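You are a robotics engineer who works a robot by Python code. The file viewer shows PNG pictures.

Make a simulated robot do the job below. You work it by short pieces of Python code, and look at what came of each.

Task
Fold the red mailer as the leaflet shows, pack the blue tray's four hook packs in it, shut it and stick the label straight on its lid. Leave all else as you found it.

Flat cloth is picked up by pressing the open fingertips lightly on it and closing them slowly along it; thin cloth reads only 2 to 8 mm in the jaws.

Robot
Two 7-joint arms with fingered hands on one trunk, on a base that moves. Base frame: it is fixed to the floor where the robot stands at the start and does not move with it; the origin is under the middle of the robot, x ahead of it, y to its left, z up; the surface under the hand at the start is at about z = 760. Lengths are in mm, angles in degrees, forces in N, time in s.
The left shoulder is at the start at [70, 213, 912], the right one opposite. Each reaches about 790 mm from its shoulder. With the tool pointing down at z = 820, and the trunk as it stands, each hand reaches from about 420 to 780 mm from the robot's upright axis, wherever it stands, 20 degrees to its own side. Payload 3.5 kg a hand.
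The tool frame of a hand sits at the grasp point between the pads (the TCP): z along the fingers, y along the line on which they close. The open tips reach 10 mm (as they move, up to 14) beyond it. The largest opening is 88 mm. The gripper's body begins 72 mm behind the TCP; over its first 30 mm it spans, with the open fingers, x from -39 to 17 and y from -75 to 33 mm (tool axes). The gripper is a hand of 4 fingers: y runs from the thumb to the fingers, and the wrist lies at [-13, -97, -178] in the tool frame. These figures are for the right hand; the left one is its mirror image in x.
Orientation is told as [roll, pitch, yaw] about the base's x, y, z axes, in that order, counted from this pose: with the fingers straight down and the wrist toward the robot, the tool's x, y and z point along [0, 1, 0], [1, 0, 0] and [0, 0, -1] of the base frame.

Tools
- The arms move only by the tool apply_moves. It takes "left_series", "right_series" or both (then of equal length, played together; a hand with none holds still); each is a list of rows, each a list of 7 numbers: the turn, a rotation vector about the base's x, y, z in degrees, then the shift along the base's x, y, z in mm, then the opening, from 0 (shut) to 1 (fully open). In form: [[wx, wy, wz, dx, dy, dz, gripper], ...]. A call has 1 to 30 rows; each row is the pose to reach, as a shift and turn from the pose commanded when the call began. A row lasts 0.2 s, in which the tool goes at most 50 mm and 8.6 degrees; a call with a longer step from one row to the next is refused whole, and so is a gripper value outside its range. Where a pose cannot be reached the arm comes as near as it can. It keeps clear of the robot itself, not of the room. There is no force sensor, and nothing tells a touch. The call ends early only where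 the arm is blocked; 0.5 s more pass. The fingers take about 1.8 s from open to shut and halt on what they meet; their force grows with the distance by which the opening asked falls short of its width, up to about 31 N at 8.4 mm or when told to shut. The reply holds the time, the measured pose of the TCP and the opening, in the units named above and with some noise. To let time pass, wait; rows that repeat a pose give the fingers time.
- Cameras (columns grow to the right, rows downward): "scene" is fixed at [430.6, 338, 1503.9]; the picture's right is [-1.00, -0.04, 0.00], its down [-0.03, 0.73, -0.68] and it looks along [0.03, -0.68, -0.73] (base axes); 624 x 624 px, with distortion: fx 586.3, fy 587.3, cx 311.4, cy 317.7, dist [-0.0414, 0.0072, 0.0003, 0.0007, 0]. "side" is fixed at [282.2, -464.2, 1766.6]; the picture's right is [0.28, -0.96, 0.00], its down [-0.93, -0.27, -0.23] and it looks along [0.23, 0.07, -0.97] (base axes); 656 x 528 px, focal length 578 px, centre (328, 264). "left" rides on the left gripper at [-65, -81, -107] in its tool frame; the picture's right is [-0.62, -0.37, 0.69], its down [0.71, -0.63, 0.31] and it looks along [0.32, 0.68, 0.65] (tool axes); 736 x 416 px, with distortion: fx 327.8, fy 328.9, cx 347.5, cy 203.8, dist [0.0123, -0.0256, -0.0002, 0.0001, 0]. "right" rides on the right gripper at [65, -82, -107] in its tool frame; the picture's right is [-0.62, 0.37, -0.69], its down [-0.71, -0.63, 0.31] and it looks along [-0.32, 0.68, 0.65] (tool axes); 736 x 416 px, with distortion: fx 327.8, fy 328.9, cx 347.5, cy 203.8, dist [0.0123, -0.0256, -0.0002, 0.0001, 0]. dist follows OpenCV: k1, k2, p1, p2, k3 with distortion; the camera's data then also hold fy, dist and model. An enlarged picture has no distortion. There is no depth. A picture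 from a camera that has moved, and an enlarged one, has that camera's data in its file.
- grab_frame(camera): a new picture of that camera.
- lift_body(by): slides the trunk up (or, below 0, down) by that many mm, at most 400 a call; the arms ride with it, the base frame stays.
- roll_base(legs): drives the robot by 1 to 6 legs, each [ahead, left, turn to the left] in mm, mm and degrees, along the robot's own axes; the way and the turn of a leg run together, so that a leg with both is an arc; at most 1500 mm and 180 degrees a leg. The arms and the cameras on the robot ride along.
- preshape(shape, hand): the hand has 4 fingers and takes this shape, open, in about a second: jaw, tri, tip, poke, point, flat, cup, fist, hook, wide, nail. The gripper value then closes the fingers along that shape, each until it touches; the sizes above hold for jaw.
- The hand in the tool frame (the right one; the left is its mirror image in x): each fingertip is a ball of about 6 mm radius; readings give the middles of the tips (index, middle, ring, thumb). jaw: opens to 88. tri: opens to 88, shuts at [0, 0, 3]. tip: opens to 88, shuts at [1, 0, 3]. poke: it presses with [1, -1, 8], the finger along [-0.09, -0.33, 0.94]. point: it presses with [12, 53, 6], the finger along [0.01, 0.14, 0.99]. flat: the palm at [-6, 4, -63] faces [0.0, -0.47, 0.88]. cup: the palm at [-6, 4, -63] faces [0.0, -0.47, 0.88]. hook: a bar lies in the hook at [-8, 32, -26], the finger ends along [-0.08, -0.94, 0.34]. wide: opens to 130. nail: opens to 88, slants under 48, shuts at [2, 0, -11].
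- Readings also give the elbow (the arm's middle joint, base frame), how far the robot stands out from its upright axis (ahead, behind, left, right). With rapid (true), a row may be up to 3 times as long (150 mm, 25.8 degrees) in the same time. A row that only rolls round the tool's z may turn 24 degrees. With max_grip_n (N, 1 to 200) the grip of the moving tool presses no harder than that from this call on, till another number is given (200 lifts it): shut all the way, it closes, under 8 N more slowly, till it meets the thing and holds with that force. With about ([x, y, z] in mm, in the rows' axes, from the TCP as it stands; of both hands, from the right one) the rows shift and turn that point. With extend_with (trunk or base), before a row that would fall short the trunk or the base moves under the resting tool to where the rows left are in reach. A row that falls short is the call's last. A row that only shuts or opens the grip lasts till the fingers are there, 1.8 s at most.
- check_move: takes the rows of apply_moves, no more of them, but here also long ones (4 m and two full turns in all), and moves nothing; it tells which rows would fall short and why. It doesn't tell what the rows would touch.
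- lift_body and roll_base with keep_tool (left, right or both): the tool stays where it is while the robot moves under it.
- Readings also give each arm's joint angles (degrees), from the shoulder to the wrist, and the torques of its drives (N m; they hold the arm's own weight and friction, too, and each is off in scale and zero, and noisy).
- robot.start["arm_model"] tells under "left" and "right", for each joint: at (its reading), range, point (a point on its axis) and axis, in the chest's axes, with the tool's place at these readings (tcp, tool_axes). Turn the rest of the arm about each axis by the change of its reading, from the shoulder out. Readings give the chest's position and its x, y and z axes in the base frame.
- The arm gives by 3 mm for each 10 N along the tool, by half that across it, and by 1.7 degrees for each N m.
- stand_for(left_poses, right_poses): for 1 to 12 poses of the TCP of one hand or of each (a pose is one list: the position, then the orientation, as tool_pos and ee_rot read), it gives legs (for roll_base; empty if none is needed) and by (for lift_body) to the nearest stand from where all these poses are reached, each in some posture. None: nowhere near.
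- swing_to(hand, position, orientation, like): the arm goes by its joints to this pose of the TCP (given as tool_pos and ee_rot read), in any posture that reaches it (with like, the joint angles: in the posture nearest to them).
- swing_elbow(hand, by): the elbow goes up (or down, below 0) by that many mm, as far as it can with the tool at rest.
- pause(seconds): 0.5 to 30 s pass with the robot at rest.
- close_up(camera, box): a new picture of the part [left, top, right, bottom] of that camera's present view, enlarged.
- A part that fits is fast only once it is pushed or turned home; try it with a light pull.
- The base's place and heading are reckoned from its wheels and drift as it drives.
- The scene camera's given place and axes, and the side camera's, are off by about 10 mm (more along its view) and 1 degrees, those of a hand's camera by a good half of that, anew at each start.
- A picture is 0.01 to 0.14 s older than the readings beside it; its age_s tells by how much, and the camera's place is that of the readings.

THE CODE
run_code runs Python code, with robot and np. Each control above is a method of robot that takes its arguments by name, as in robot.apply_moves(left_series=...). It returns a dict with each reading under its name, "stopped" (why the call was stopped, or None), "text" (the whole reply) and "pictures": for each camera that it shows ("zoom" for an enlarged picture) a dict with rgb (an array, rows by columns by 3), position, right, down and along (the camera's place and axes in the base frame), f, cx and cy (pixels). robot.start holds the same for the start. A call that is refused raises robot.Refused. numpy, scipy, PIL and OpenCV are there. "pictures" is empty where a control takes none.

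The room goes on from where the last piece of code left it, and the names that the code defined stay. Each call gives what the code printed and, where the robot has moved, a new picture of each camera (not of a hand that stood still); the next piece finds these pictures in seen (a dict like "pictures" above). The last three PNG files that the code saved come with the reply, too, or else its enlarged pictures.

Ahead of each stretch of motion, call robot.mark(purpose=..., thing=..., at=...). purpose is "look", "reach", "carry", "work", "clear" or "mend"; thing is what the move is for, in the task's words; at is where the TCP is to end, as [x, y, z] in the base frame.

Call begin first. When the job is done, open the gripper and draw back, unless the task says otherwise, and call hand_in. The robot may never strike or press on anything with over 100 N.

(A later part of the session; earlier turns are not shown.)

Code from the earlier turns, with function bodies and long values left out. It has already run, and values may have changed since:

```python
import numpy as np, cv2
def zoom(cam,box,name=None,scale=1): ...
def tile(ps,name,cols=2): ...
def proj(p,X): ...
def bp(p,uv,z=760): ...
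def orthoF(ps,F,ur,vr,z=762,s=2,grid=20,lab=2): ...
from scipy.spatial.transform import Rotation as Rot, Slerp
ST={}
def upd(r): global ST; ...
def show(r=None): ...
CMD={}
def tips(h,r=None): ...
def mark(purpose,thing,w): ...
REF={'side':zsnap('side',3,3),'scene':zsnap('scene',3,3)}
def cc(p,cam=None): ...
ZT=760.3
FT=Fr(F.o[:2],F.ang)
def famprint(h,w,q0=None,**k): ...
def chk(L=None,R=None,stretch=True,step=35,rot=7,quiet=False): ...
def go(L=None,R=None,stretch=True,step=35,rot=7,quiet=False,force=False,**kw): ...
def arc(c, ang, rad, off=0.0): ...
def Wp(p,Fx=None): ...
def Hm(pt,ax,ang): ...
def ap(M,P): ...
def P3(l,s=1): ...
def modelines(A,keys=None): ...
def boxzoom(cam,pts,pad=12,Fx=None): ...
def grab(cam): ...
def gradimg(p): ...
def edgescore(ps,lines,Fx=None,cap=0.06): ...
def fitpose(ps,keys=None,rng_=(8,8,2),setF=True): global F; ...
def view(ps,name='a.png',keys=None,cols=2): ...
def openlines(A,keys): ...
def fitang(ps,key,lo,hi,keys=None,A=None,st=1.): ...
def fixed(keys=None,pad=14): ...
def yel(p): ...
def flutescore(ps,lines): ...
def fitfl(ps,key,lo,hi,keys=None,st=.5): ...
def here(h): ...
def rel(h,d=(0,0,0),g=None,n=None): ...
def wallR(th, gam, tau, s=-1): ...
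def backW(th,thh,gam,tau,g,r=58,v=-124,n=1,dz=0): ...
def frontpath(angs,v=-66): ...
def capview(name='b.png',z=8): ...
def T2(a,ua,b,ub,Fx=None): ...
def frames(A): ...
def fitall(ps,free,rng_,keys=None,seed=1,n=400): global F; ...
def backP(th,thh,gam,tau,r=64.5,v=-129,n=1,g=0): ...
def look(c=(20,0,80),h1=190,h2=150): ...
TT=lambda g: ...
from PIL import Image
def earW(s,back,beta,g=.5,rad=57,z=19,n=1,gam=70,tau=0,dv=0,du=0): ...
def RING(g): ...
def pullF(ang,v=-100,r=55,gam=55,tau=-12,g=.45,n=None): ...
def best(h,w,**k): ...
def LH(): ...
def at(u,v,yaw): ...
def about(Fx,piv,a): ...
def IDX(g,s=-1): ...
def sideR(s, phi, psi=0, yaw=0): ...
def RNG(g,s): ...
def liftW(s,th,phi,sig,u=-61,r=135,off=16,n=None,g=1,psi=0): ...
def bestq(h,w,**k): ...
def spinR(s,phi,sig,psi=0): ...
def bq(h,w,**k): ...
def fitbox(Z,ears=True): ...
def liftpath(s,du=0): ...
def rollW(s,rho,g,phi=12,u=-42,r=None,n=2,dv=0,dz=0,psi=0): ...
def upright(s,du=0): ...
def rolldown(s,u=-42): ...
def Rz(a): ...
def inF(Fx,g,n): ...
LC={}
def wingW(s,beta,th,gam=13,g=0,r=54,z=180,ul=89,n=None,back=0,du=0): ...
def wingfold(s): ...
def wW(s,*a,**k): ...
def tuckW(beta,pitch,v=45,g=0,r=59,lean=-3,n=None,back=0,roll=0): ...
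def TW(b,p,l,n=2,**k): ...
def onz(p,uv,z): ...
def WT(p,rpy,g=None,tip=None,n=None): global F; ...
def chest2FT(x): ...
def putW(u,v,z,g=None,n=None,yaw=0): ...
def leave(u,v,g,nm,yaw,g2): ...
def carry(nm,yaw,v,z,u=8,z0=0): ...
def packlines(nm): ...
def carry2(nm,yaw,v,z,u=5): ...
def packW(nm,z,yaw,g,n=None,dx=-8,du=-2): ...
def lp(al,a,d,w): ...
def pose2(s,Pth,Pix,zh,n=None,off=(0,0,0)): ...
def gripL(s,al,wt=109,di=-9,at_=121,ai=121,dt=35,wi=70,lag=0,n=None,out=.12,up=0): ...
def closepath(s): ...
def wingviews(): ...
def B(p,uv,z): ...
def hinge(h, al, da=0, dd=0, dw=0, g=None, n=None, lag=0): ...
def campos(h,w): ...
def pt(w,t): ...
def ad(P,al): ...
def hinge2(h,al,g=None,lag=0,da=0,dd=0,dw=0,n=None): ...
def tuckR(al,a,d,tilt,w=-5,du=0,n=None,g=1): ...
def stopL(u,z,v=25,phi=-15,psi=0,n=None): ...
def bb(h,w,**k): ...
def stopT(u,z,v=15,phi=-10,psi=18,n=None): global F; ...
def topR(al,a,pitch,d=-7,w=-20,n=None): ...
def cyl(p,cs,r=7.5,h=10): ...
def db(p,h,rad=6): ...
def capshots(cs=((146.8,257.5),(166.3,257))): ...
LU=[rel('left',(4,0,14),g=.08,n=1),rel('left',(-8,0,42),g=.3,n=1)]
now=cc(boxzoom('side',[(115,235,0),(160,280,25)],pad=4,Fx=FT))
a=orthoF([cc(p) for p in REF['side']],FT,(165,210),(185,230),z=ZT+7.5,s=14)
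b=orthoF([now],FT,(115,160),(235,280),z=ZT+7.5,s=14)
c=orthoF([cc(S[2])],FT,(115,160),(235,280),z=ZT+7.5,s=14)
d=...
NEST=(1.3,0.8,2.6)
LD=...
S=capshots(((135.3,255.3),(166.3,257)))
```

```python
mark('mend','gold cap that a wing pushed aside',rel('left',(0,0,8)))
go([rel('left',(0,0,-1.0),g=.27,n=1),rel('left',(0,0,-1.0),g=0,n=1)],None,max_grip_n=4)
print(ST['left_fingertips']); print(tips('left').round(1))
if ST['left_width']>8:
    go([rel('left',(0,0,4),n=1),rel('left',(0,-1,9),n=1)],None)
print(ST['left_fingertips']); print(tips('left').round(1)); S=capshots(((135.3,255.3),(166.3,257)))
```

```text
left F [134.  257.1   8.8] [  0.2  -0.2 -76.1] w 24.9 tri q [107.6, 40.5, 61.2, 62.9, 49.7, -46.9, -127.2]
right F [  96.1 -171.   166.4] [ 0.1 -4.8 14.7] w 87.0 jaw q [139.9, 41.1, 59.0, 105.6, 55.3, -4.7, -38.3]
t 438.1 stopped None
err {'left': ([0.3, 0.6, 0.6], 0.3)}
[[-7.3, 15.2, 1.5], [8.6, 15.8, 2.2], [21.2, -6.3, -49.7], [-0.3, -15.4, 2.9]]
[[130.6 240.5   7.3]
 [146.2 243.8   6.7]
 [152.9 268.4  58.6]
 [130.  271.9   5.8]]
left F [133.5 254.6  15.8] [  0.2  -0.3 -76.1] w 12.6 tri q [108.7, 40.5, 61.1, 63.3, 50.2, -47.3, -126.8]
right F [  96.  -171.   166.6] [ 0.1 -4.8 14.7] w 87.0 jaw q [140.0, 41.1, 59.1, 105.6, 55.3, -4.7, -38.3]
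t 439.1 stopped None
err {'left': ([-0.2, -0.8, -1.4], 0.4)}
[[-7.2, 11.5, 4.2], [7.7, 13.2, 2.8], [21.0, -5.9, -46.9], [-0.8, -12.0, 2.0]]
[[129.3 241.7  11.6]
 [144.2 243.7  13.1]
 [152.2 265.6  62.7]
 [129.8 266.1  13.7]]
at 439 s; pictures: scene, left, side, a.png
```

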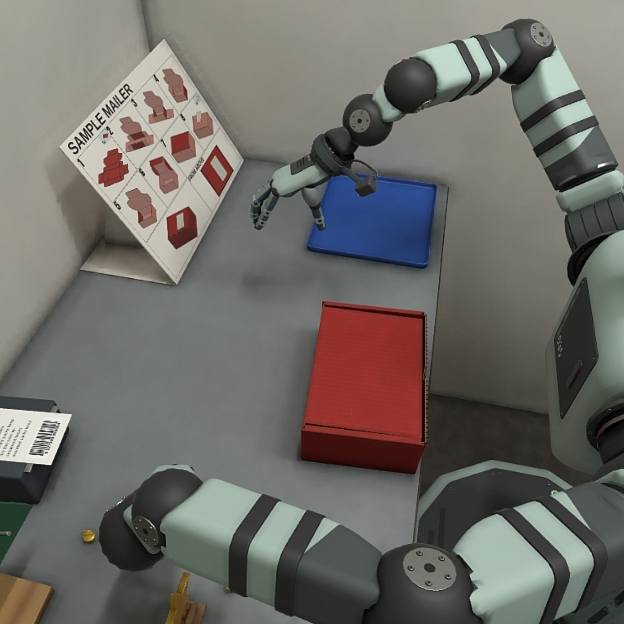

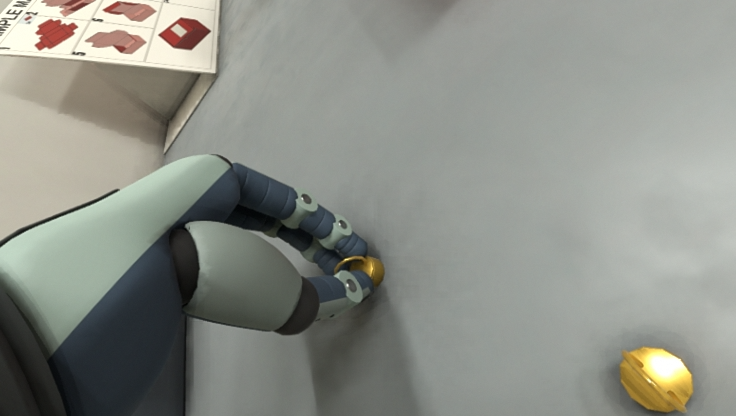

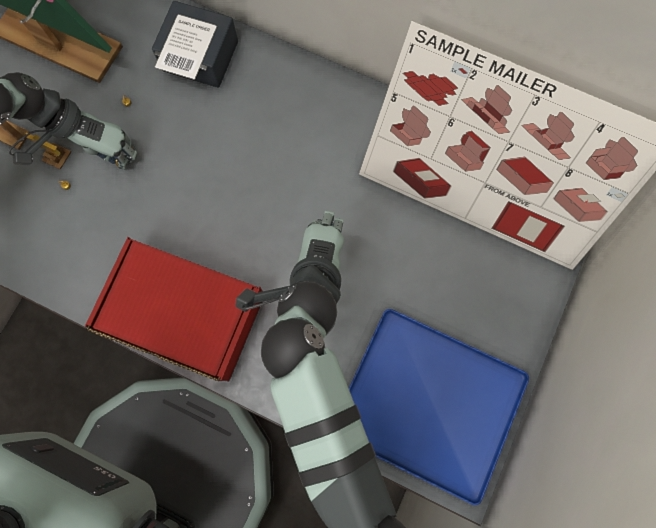

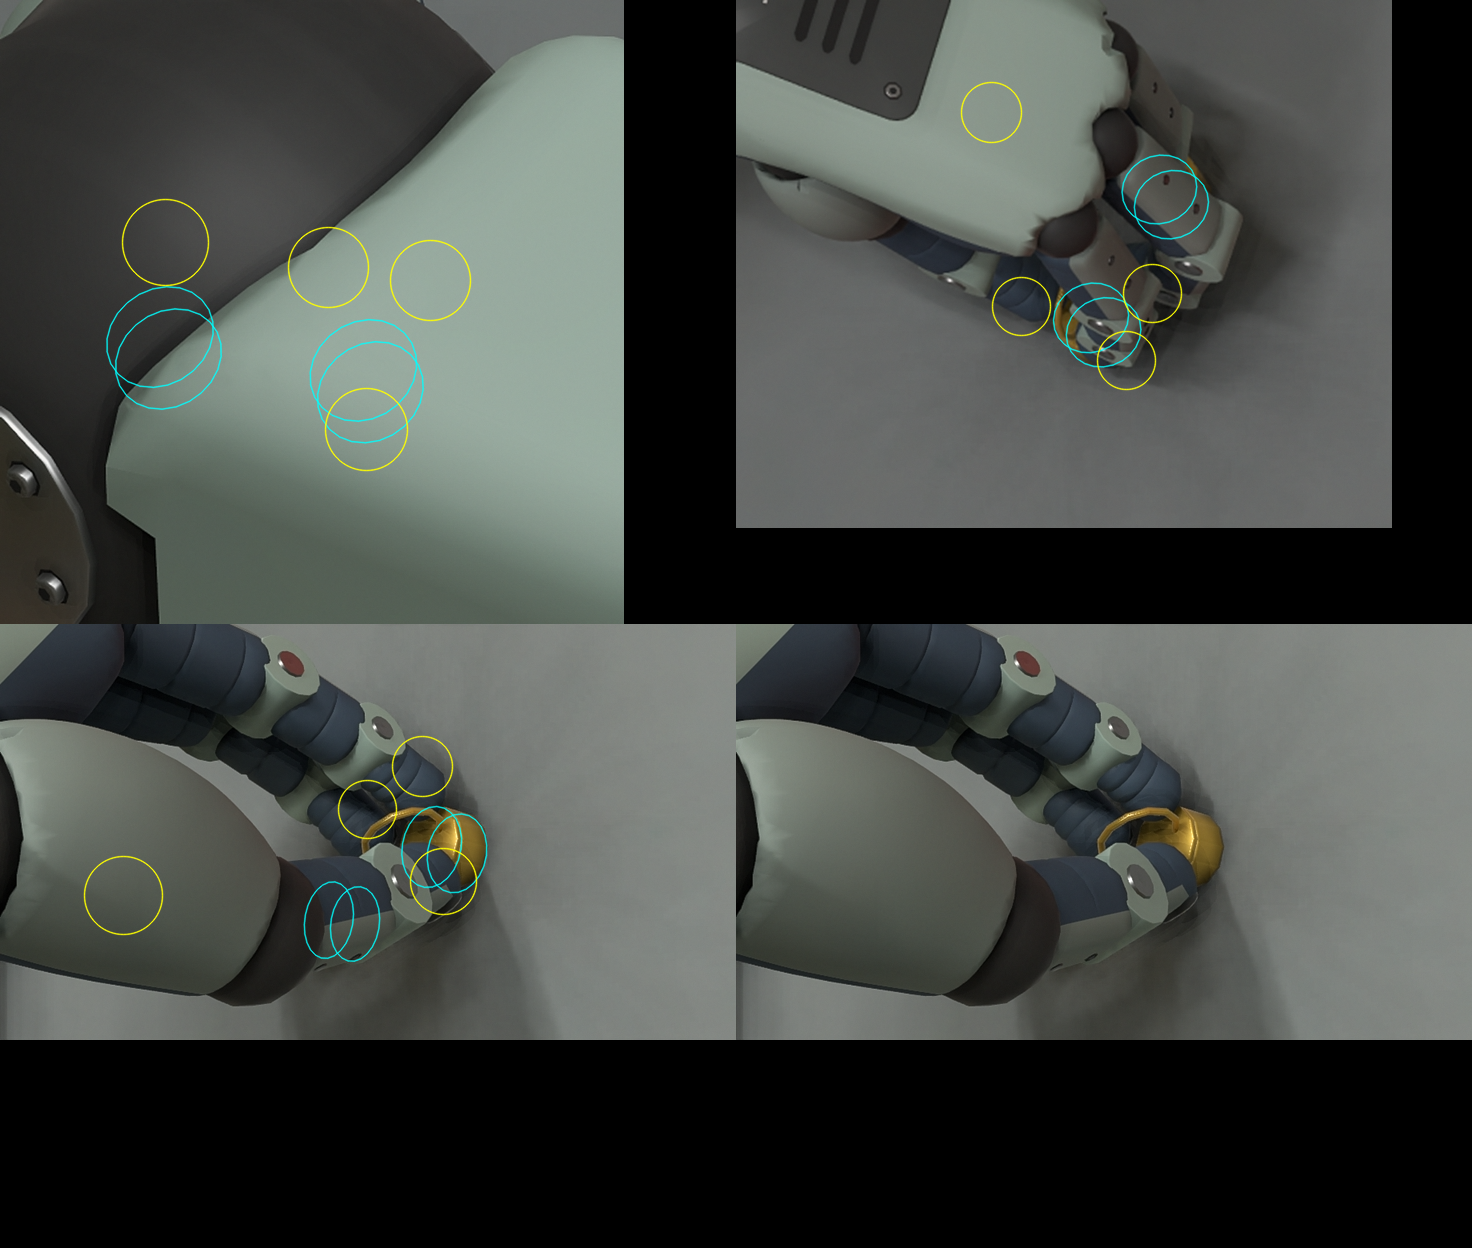

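```python
r=upd(robot.pause(seconds=0.5)); show(); print(ST['left_fingertips']); print(tips('left').round(1))
c=zoom('left',[300,225,420,315]); c['cam']='left'
Image.fromarray(c['rgb']).resize((1472,832),Image.LANCZOS).save('b.png')
S=capshots(((135.3,255.3),(166.3,257)))
```

```text
left F [133.7 255.   18.5] [  0.3  -0.3 -76.1] w 0.0 tri q [108.8, 40.4, 61.0, 63.3, 50.3, -47.4, -126.8]
right F [  95.9 -171.1  166.6] [ 0.1 -4.8 14.7] w 87.0 jaw q [140.0, 41.1, 59.0, 105.6, 55.3, -4.7, -38.3]
t 439.9 stopped None
[[-7.4, 3.3, 3.7], [7.0, 5.7, 4.1], [21.0, -5.9, -46.9], [-0.5, -5.5, 3.0]]
[[127.3 250.   14.8]
 [141.8 251.1  14.5]
 [152.3 265.9  65.5]
 [131.9 260.2  15.5]]
at 440 s; pictures: scene, left, side, b.png, a.png
```

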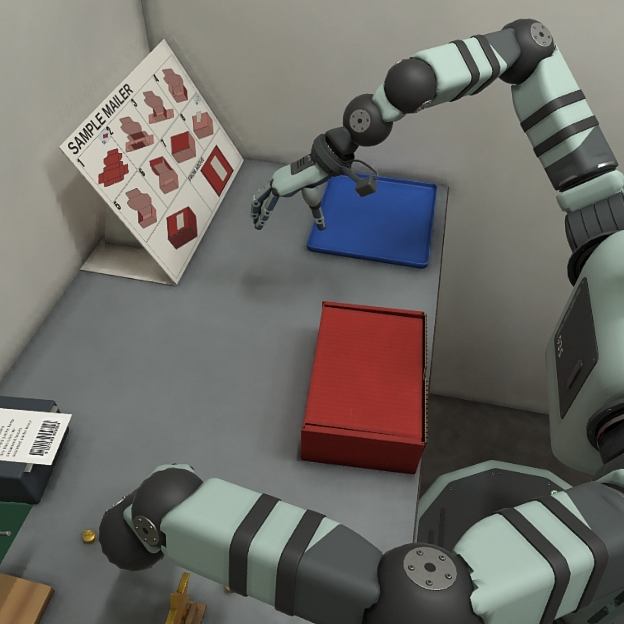

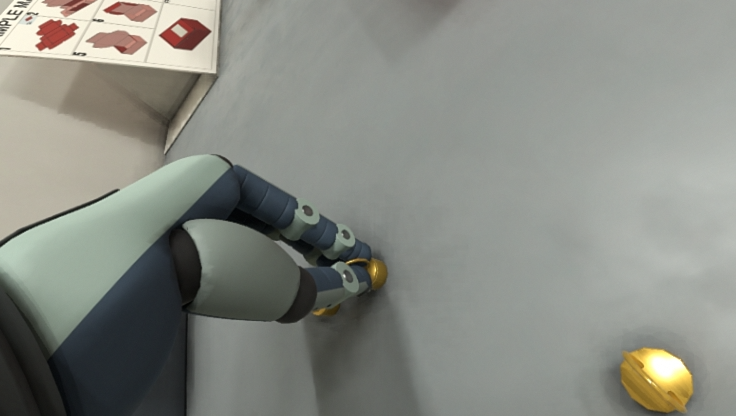

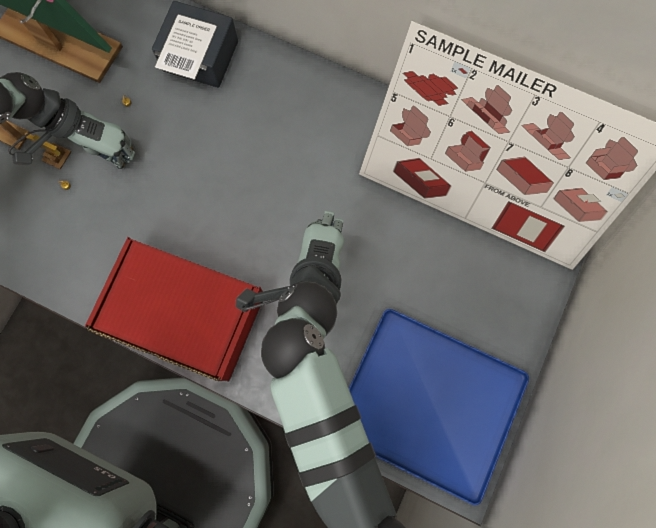

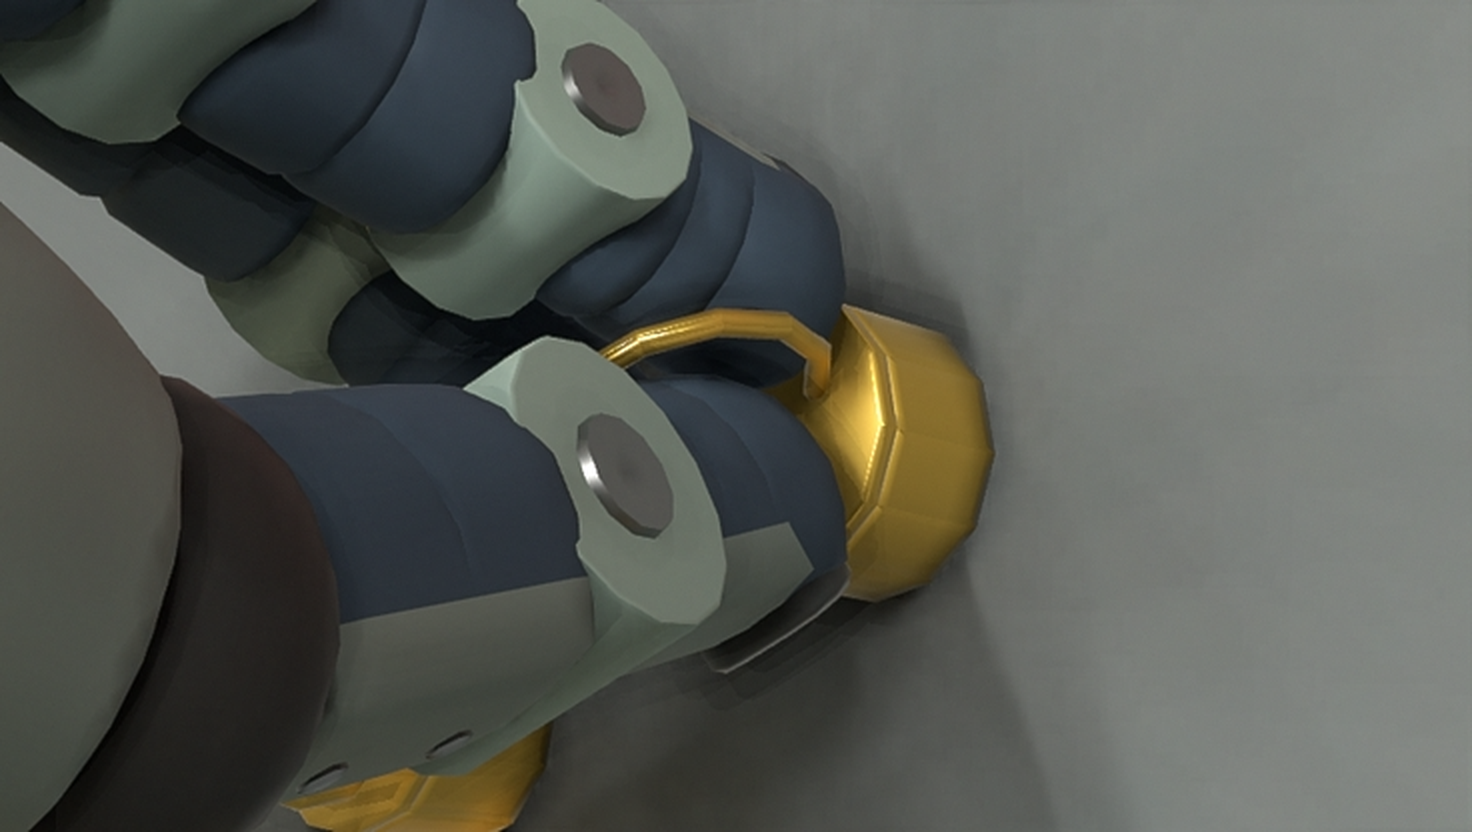

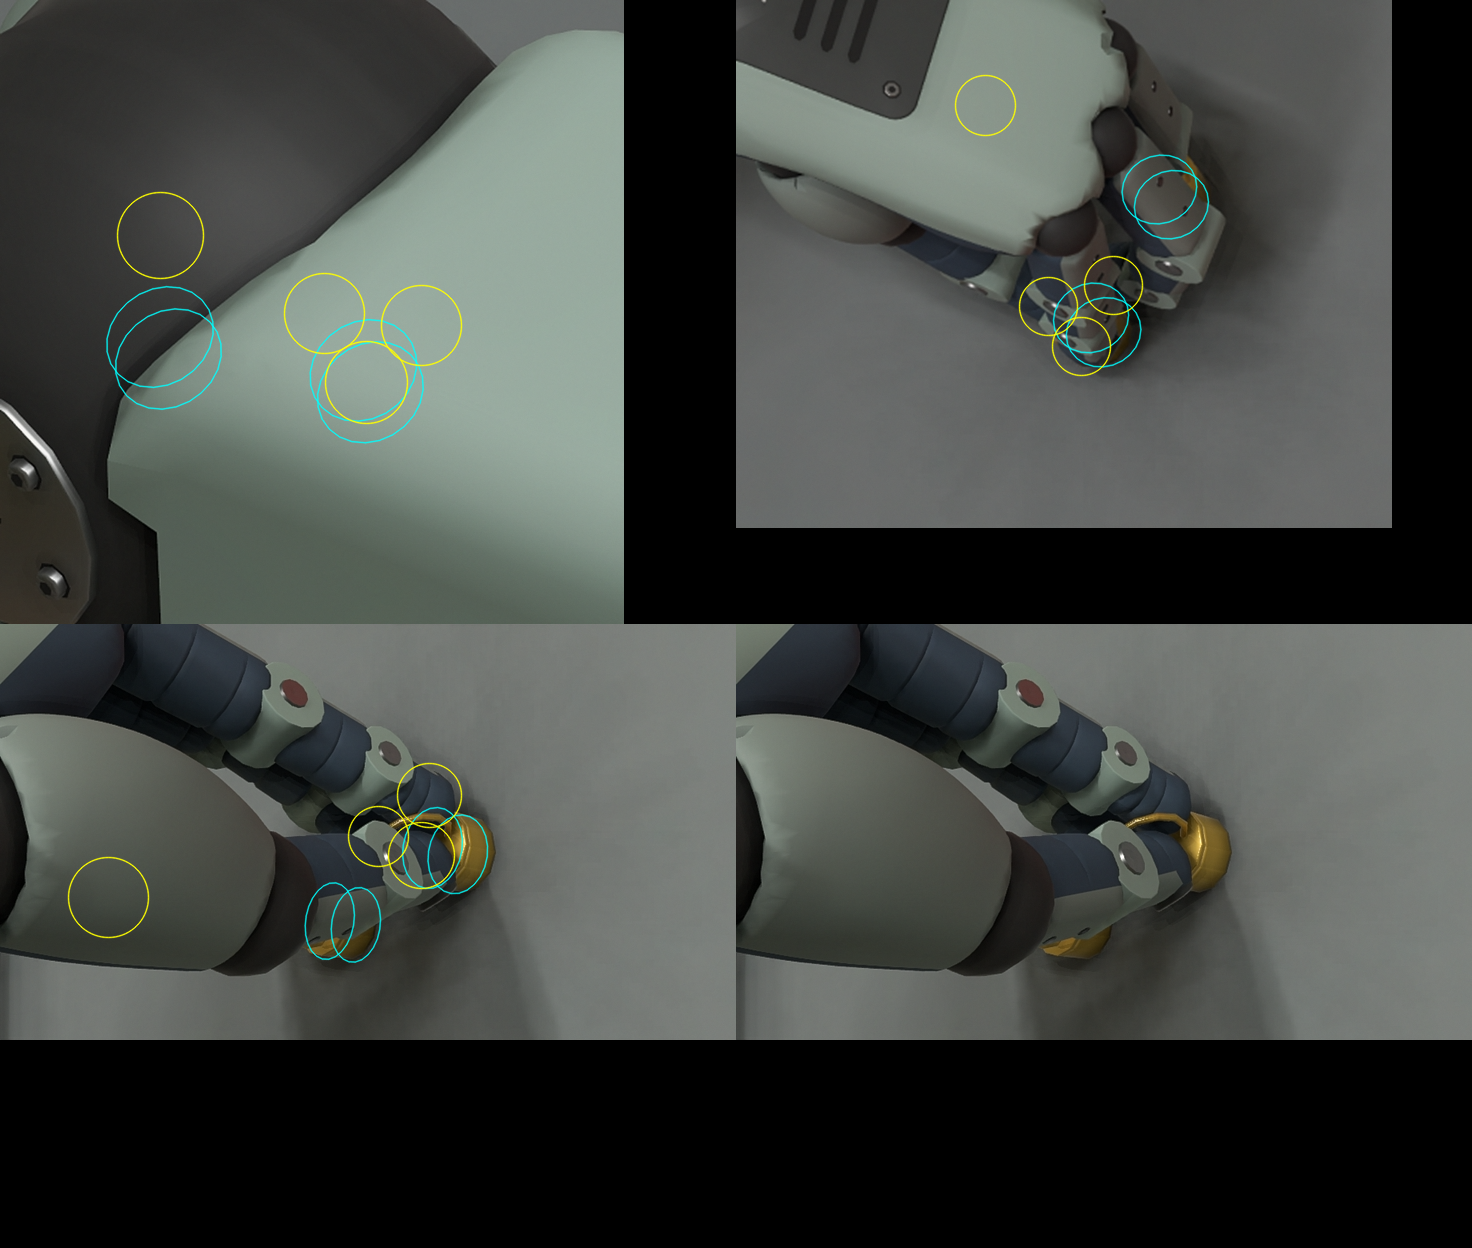

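```python
mark('mend','gold cap that a wing pushed aside',rel('left',(0,-3,7)))
go([rel('left',(0,-3,7),n=2)],None)
c=zoom('left',[300,225,420,315]); c['cam']='left'
Image.fromarray(c['rgb']).resize((1472,832),Image.LANCZOS).save('b.png')
```

```text
left F [134.2 252.2  23.8] [  0.2  -0.3 -76.2] w 0.0 tri q [109.6, 40.5, 61.2, 64.0, 50.7, -47.2, -126.2]
right F [  96.  -171.   166.5] [ 0.1 -4.8 14.7] w 87.0 jaw q [140.0, 41.1, 59.1, 105.6, 55.3, -4.7, -38.3]
t 440.8 stopped None
err {'left': ([0.4, -0.2, -0.4], 0.4)}
at 441 s; pictures: scene, left, side, b.png
```

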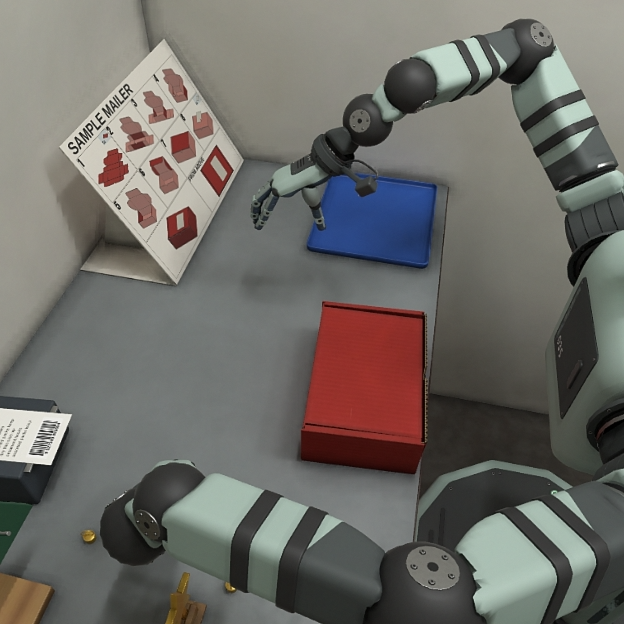

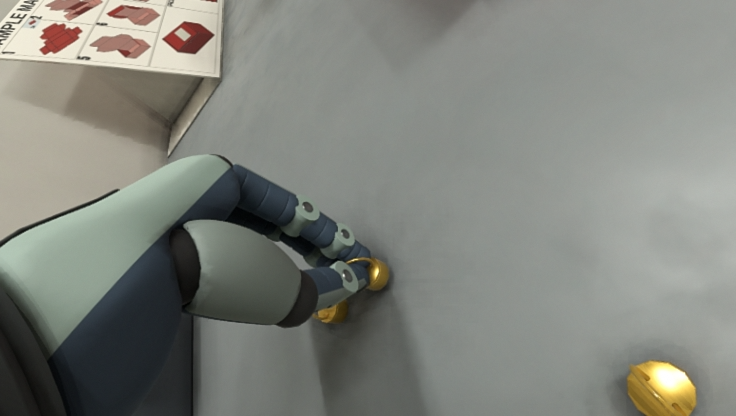

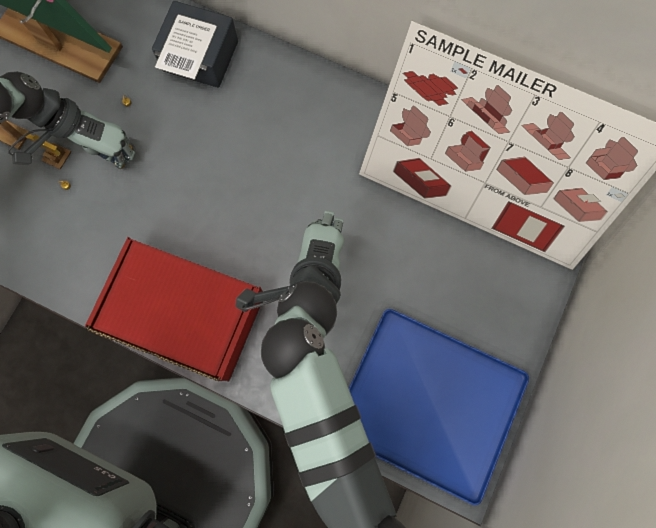

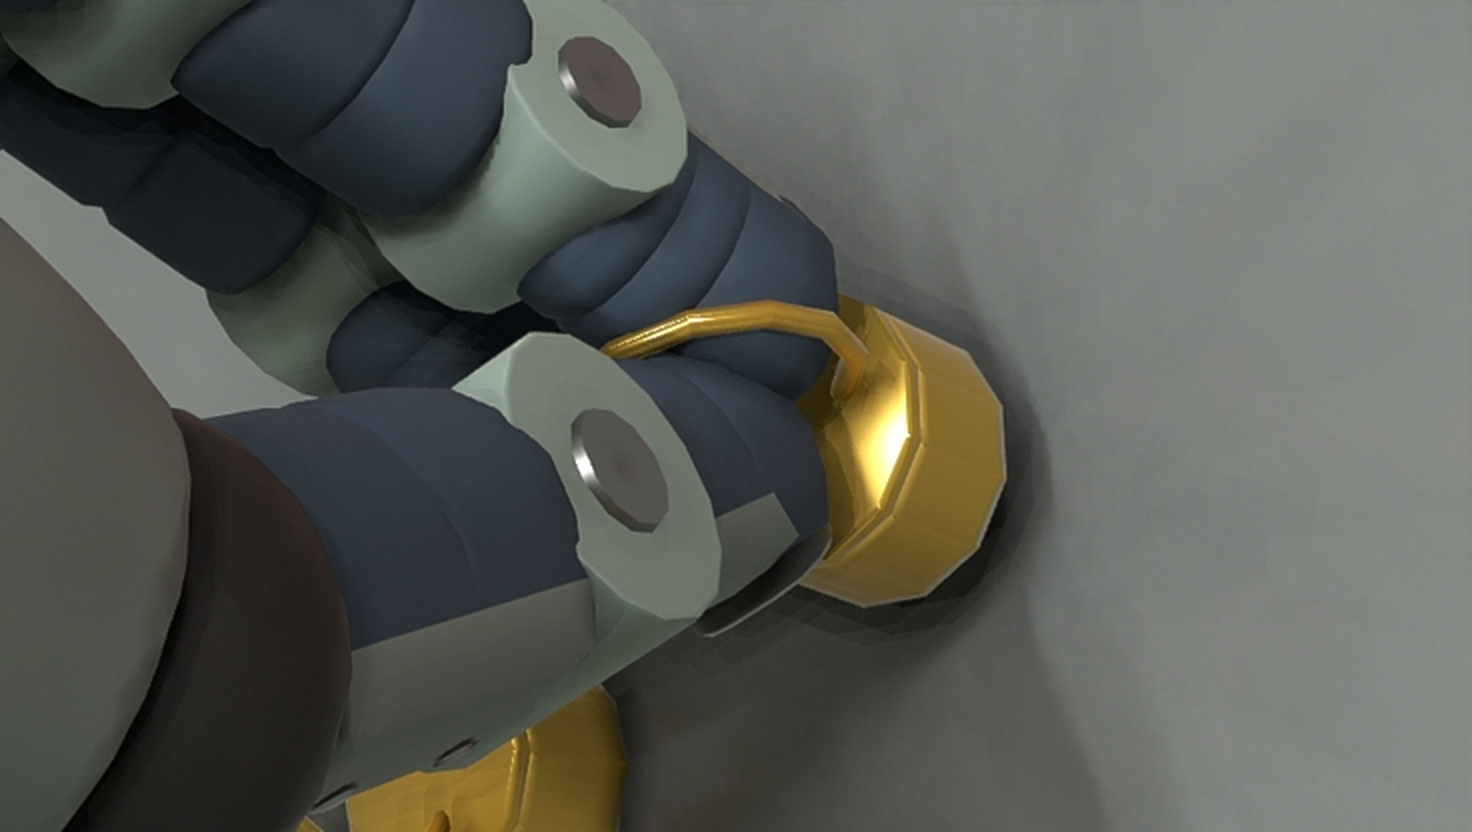

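```python
from scipy.optimize import least_squares
q=cc(c)
def capmodel(x):
    cx,cy,cz,psi,rx,ry=x; R=Rot.from_euler('zxy',[psi,rx,ry],degrees=True).as_matrix(); o=np.array([cx,cy,cz])
    th=np.linspace(0,2*np.pi,200)
    ring=np.c_[7.4*np.cos(th),0*th,13.8+7.4*np.sin(th)]; top=np.c_[7.4*np.cos(th),7.4*np.sin(th),7.5+0*th]; bot=np.c_[7.4*np.cos(th),7.4*np.sin(th),0*th]
    return [proj(q,Wp(P@R.T+o,FT)) for P in (ring,top,bot)]
obs=[np.array(o,float)/2 for o in ([(845,392),(855,352),(826,320),(765,308),(690,322),(612,350)],[(850,300),(888,315),(918,370),(922,440),(892,510),(835,562)],[(965,348),(1001,402),(1005,480),(980,548),(925,595),(863,605)])]
def res(x):
    M=capmodel(x); return np.r_[np.concatenate([np.min(np.linalg.norm(m[None]-o[:,None],axis=2),axis=1) for m,o in zip(M,obs)]),x[4]*.15,x[5]*.15,(x[2]-4.5)*1.0]
for p0 in (-25,0,15):
    s=least_squares(res,[133,252,4,p0,0,0],diff_step=None,x_scale=[1,1,1,5,5,5],jac='3-point'); print(s.x.round(1),round(s.cost,1))
im=c['rgb'].copy()
for m in capmodel(s.x): cv2.polylines(im,[m.round().astype(np.int32)],False,(0,255,255),1,cv2.LINE_AA)
Image.fromarray(im).save('a.png')
```

```text
[131.4 255.    6.8   2.6   5.4  -3.1] 69.3
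[130.9 255.2   7.5   5.6   4.5  -2.7] 64.3
[130.9 255.2   7.4   6.8   4.4  -2.2] 65.2
at 441 s; pictures: a.png
```

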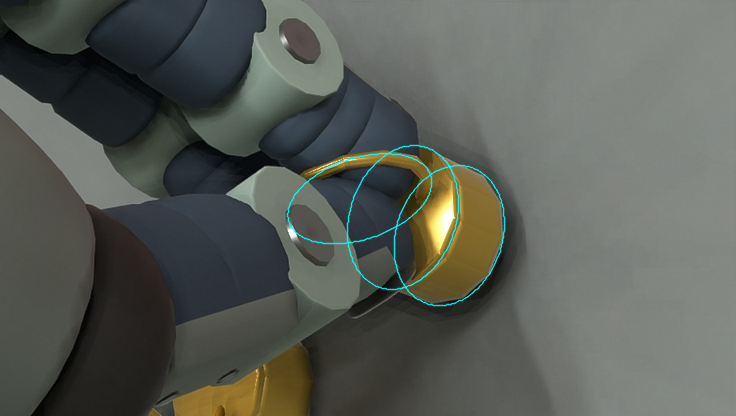

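```python
LCc=[WT((146,222,27),[0,0,-78],0,n=2),WT((180,205,27),[0,0,-82],0,n=2),WT((188,203,23),[0,0,-83],0,n=1),WT((188,203,18),[0,0,-83],0,n=2)]
mark('mend','gold cap that a wing pushed aside',LCc[-1])
go(LCc,None)
c=zoom('left',[300,225,420,315]); c['cam']='left'
Image.fromarray(c['rgb']).resize((1472,832),Image.LANCZOS).save('b.png')
```

```text
left F [190.4 203.6  20.5] [  0.3  -0.2 -83.1] w 0.0 tri q [102.5, 16.8, 47.5, 30.6, 40.0, -70.3, -125.6]
right F [  95.6 -170.4  165.9] [ 0.1 -4.8 14.7] w 87.0 jaw q [140.1, 41.1, 59.1, 105.6, 55.4, -4.8, -38.3]
t 442.6 stopped None
err {'left': ([2.4, 0.6, 2.5], 0.4)}
at 443 s; pictures: scene, left, side, b.png
```

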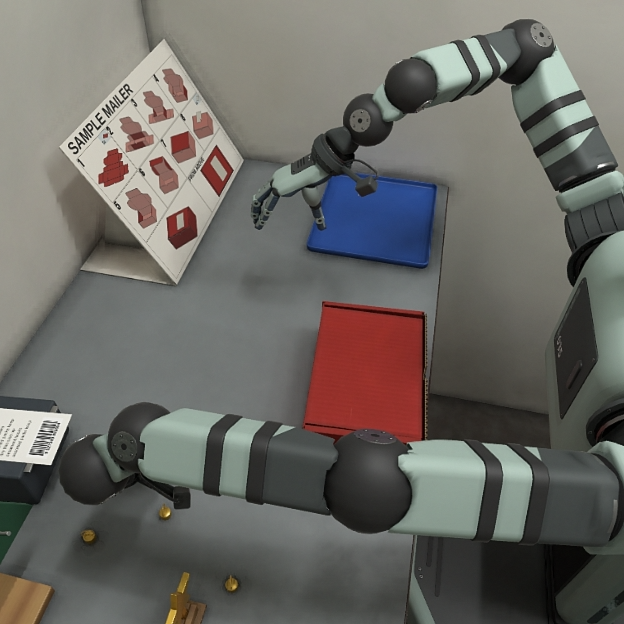

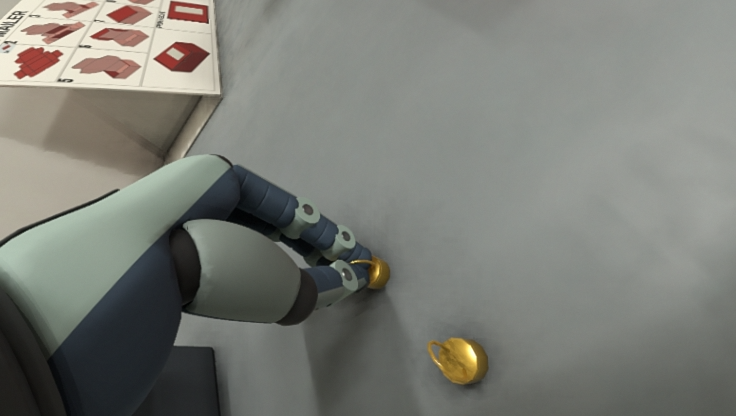

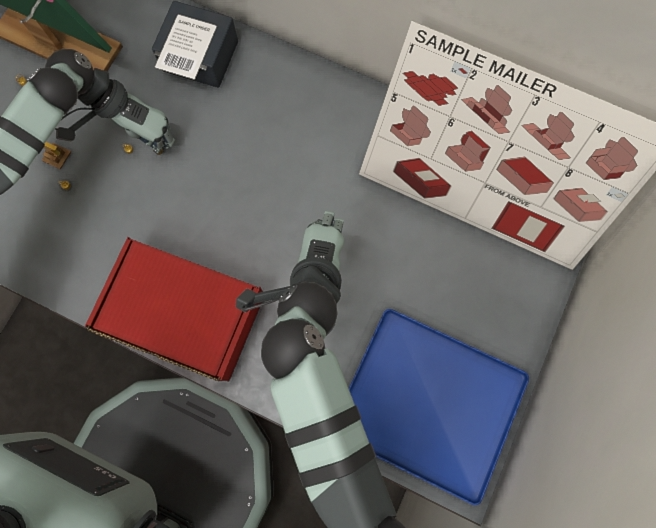

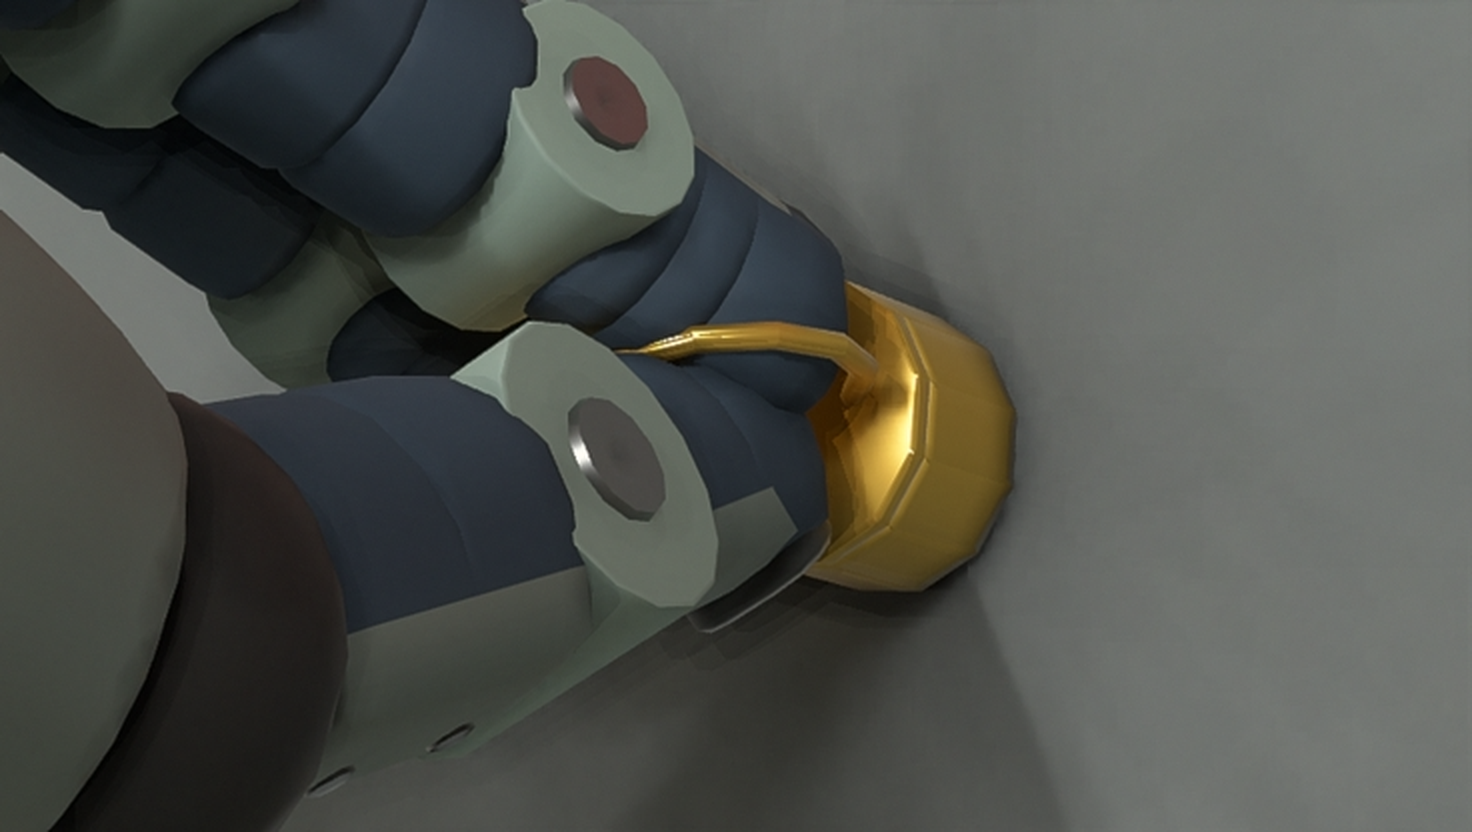

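```python
q=cc(c)
obs=[np.array(o,float)/2 for o in ([(866,372),(838,345),(772,334),(694,338),(645,352)],[(850,283),(895,312),(924,385),(924,462),(890,528),(830,562)],[(985,347),(1014,405),(1014,485),(980,555),(920,590),(858,589)])]
def res(x):
    M=capmodel(x); return np.r_[np.concatenate([np.min(np.linalg.norm(m[None]-o[:,None],axis=2),axis=1) for m,o in zip(M,obs)]),x[4]*.15,x[5]*.15,(x[2]-1)*1.0]
for p0 in (-25,-10,10):
    s=least_squares(res,[188,204,1,p0,0,0],x_scale=[1,1,1,5,5,5],jac='3-point'); print(s.x.round(1),round(s.cost,1))
im=c['rgb'].copy()
for m in capmodel(s.x): cv2.polylines(im,[m.round().astype(np.int32)],False,(0,255,255),1,cv2.LINE_AA)
Image.fromarray(im).save('a.png')
```

```text
[188.5 205.2   0.5 -17.    3.6  -2.1] 34.1
[187.4 205.9   2.2 -11.7   2.   -0.8] 36.8
[ 1.874e+02  2.059e+02  2.200e+00 -1.010e+01  1.900e+00 -2.000e-01] 42.2
at 443 s; pictures: a.png
```

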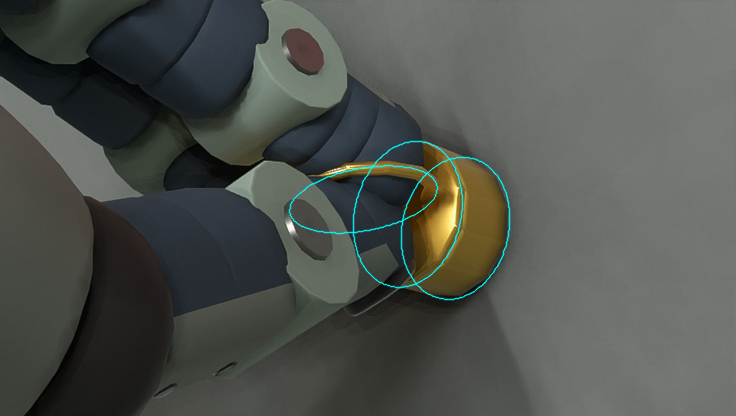

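```python
LS=[WT((186.5,202.5,17.2),[0,0,-72],0,n=2)]
mark('mend','gold cap that a wing pushed aside',LS[-1])
go(LS,None,quiet=True)
LO=[WT((186.5,202.5,17.2),[0,0,-72],.3,n=3),WT((186.5,202.5,30),[0,0,-72],.4,n=2),WT((184,204,75),[0,-4,-66],.45,n=2)]
mark('clear','gold cap',LO[-1])
go(LO,None,max_grip_n=200)
now=cc(boxzoom('side',[(165,185,0),(210,230,25)],pad=4,Fx=FT)); hc=cc(boxzoom('left',[(165,185,0),(210,230,25),(165,230,0),(210,185,0)],pad=4,Fx=FT))
a=orthoF([cc(p) for p in REF['side']],FT,(165,210),(185,230),z=ZT+7.5,s=12)
b=orthoF([now],FT,(165,210),(185,230),z=ZT+7.5,s=12); c_=orthoF([hc],FT,(165,210),(185,230),z=ZT+7.5,s=12)
d=orthoF([cc(p) for p in REF['scene']],FT,(165,210),(185,230),z=ZT+7.5,s=12)
tile([a,b,d,c_],'b.png')
```

```text
left F [184.4 204.9  74.4] [  0.3  -4.  -66.3] w 39.4 tri q [107.6, 31.2, 72.0, 50.3, 56.3, -44.1, -119.9]
right F [  94.8 -170.9  166.1] [ 0.1 -4.8 14.7] w 87.0 jaw q [140.1, 41.1, 59.1, 105.6, 55.4, -4.8, -38.3]
t 447.4 stopped None
err {'left': ([0.4, 0.9, -0.6], 0.4)}
at 447 s; pictures: scene, left, side, b.png
```

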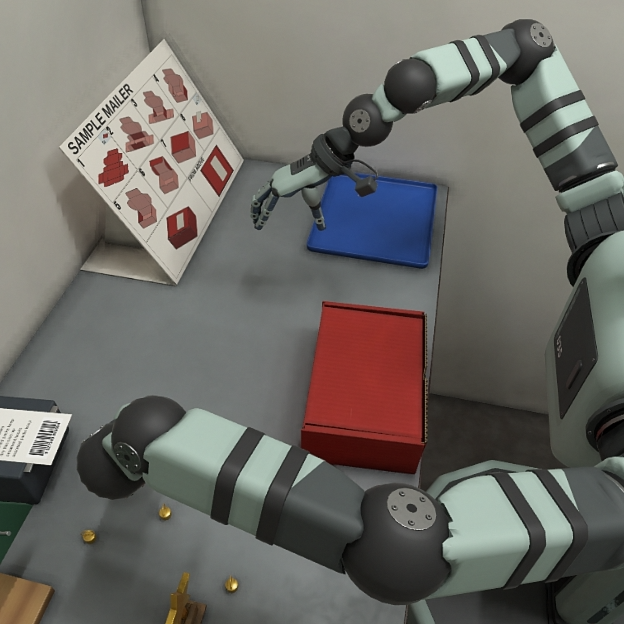

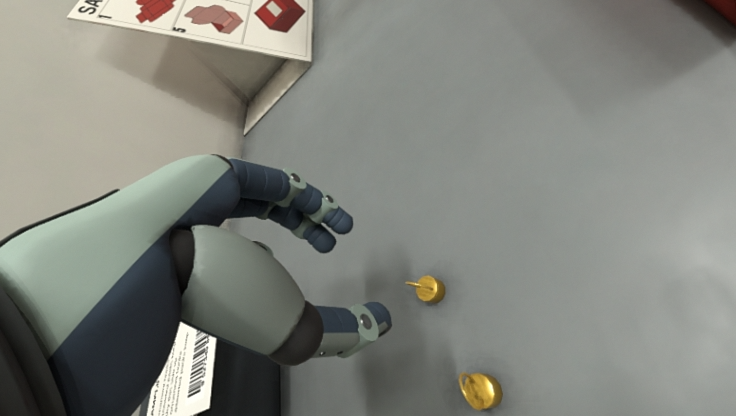

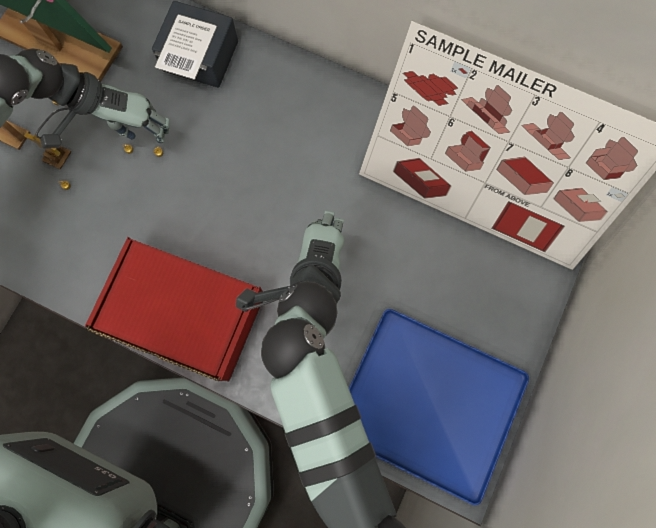

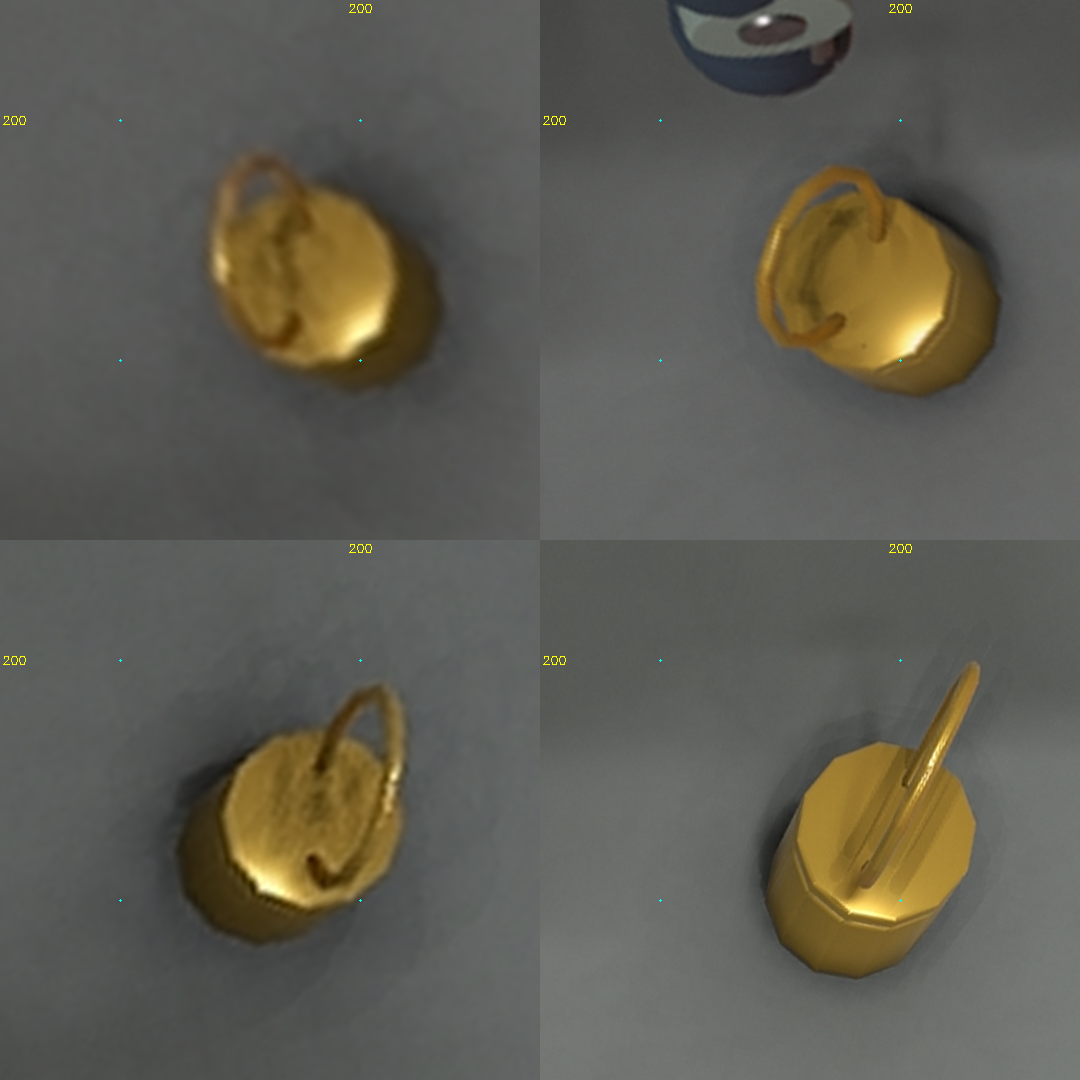

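```python
LF={k:FT.l(LC[k])-[0,0,ZT] for k in LC}; print({k:v.round(1) for k,v in LF.items()})
NM=(LF['NL']+LF['NR'])/2; EL=(LF['FL']+LF['FR'])/2-NM; EL/=np.linalg.norm(EL); YL=np.degrees(np.arctan2(EL[1],EL[0])); print(NM,YL)
PINL=(0,0,3.3)
def labW(s,dz=0,pitch=-58,g=.3,n=None,yaw=None): return WT(NM+EL*s+[0,0,dz],[0,pitch,YL-4 if yaw is None else yaw],g,tip=PINL,n=n)
LA=[WT((225,208,125),[0,-28,-32],.4),labW(-32,22,-54,.32)]
LB_=[labW(-16,3,-58,.3,n=2),labW(10.5,1,-58,.3,n=3)]
print(chk(LA+LB_,None))
for w in LA+LB_: print(campos('left',w),'wrist',pt(w,(13,-97,-178)))
famprint('left',LA[-1]); print(); famprint('left',LB_[-1])
```

```text
{'FL': array([422.5, 271.9,  72.2]), 'FR': array([432.2, 196.7,  72.1]), 'NR': array([319.5, 181.7,  72.3]), 'NL': array([309.2, 257. ,  72.5])}
[314.37252591 219.3384596   72.40908115] 7.533714827933358
18 rows: every row is in reach
True
[ 87. 217. 181.] wrist [ 88.4 308.7 236.6]
[150. 142.  94.] wrist [ 78.5 215.6 122.6]
[166. 144.  65.] wrist [ 92.9 217.6  89.3]
[193. 147.  63.] wrist [119.2 221.   87.2]
   56 [  81.   43.   83.   88.  -22.   48. -101.] elbow [299. 395. -41.] j5 [469. 261. -96.]
   56 [ 86.  43.  75.  88. -22.  49. -94.] elbow [302. 394. -22.] j5 [470. 263. -90.]
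   55 [102.  38.  51.  88. -18.  53. -74.] elbow [312. 378.  36.] j5 [473. 264. -70.]
   51 [115.  28.  31.  89. -11.  56. -49.] elbow [321. 340.  89.] j5 [477. 254. -47.]
   46 [117.  24.  26.  89.  -8.  56. -41.] elbow [323. 323. 104.] j5 [478. 248. -40.]
   42 [120.  20.  21.  89.  -5.  57. -32.] elbow [325. 303. 116.] j5 [478. 241. -34.]
   28 [123.   5.   7.  89.   6.  57.  -4.] elbow [329. 237. 138.] j5 [480. 213. -25.]
   17 [123.  -5.  -2.  89.  13.  55.  15.] elbow [330. 189. 137.] j5 [480. 194. -28.]
   2 [119. -20. -18.  88.  20.  52.  41.] elbow [326. 120. 112.] j5 [478. 171. -43.]
   5 [  45.   28.  141.   88.  -18.   38. -145.] elbow [ 273.  338. -175.] j5 [ 463.  233. -123.]
   13 [  49.   32.  133.   88.  -20.   39. -138.] elbow [ 277.  355. -157.] j5 [ 464.  238. -120.]

   55 [  75.   35.   85.   70.  -29.   37. -103.] elbow [316. 360. -69.] j5 [ 503.  256. -135.]
   55 [ 80.  35.  77.  71. -29.  40. -96.] elbow [321. 360. -52.] j5 [ 504.  260. -130.]
   54 [ 94.  31.  53.  71. -26.  46. -75.] elbow [332. 348.  -1.] j5 [ 508.  265. -111.]
   46 [104.  23.  32.  72. -19.  52. -51.] elbow [342. 318.  45.] j5 [511. 259. -88.]
   35 [111.  13.  15.  73.  -7.  55. -24.] elbow [349. 271.  76.] j5 [514. 239. -70.]
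   27 [112.   5.   6.  73.   2.  56.  -6.] elbow [351. 235.  86.] j5 [516. 221. -65.]
   19 [112.  -4.  -3.  72.  11.  55.  13.] elbow [351. 197.  85.] j5 [516. 202. -67.]
   7 [108. -16. -19.  71.  22.  50.  40.] elbow [349. 143.  64.] j5 [514. 179. -82.]
   0 [  48.  -23. -141.   72.   13.   20.  142.] elbow [ 290.  117. -170.] j5 [ 497.  198. -145.]
   4 [  47.   22.  142.   72.  -20.   23. -147.] elbow [ 289.  307. -174.] j5 [ 497.  229. -150.]
   12 [  50.   25.  134.   71.  -22.   25. -140.] elbow [ 293.  321. -161.] j5 [ 498.  233. -149.]
at 447 s; pictures: scene, side
```

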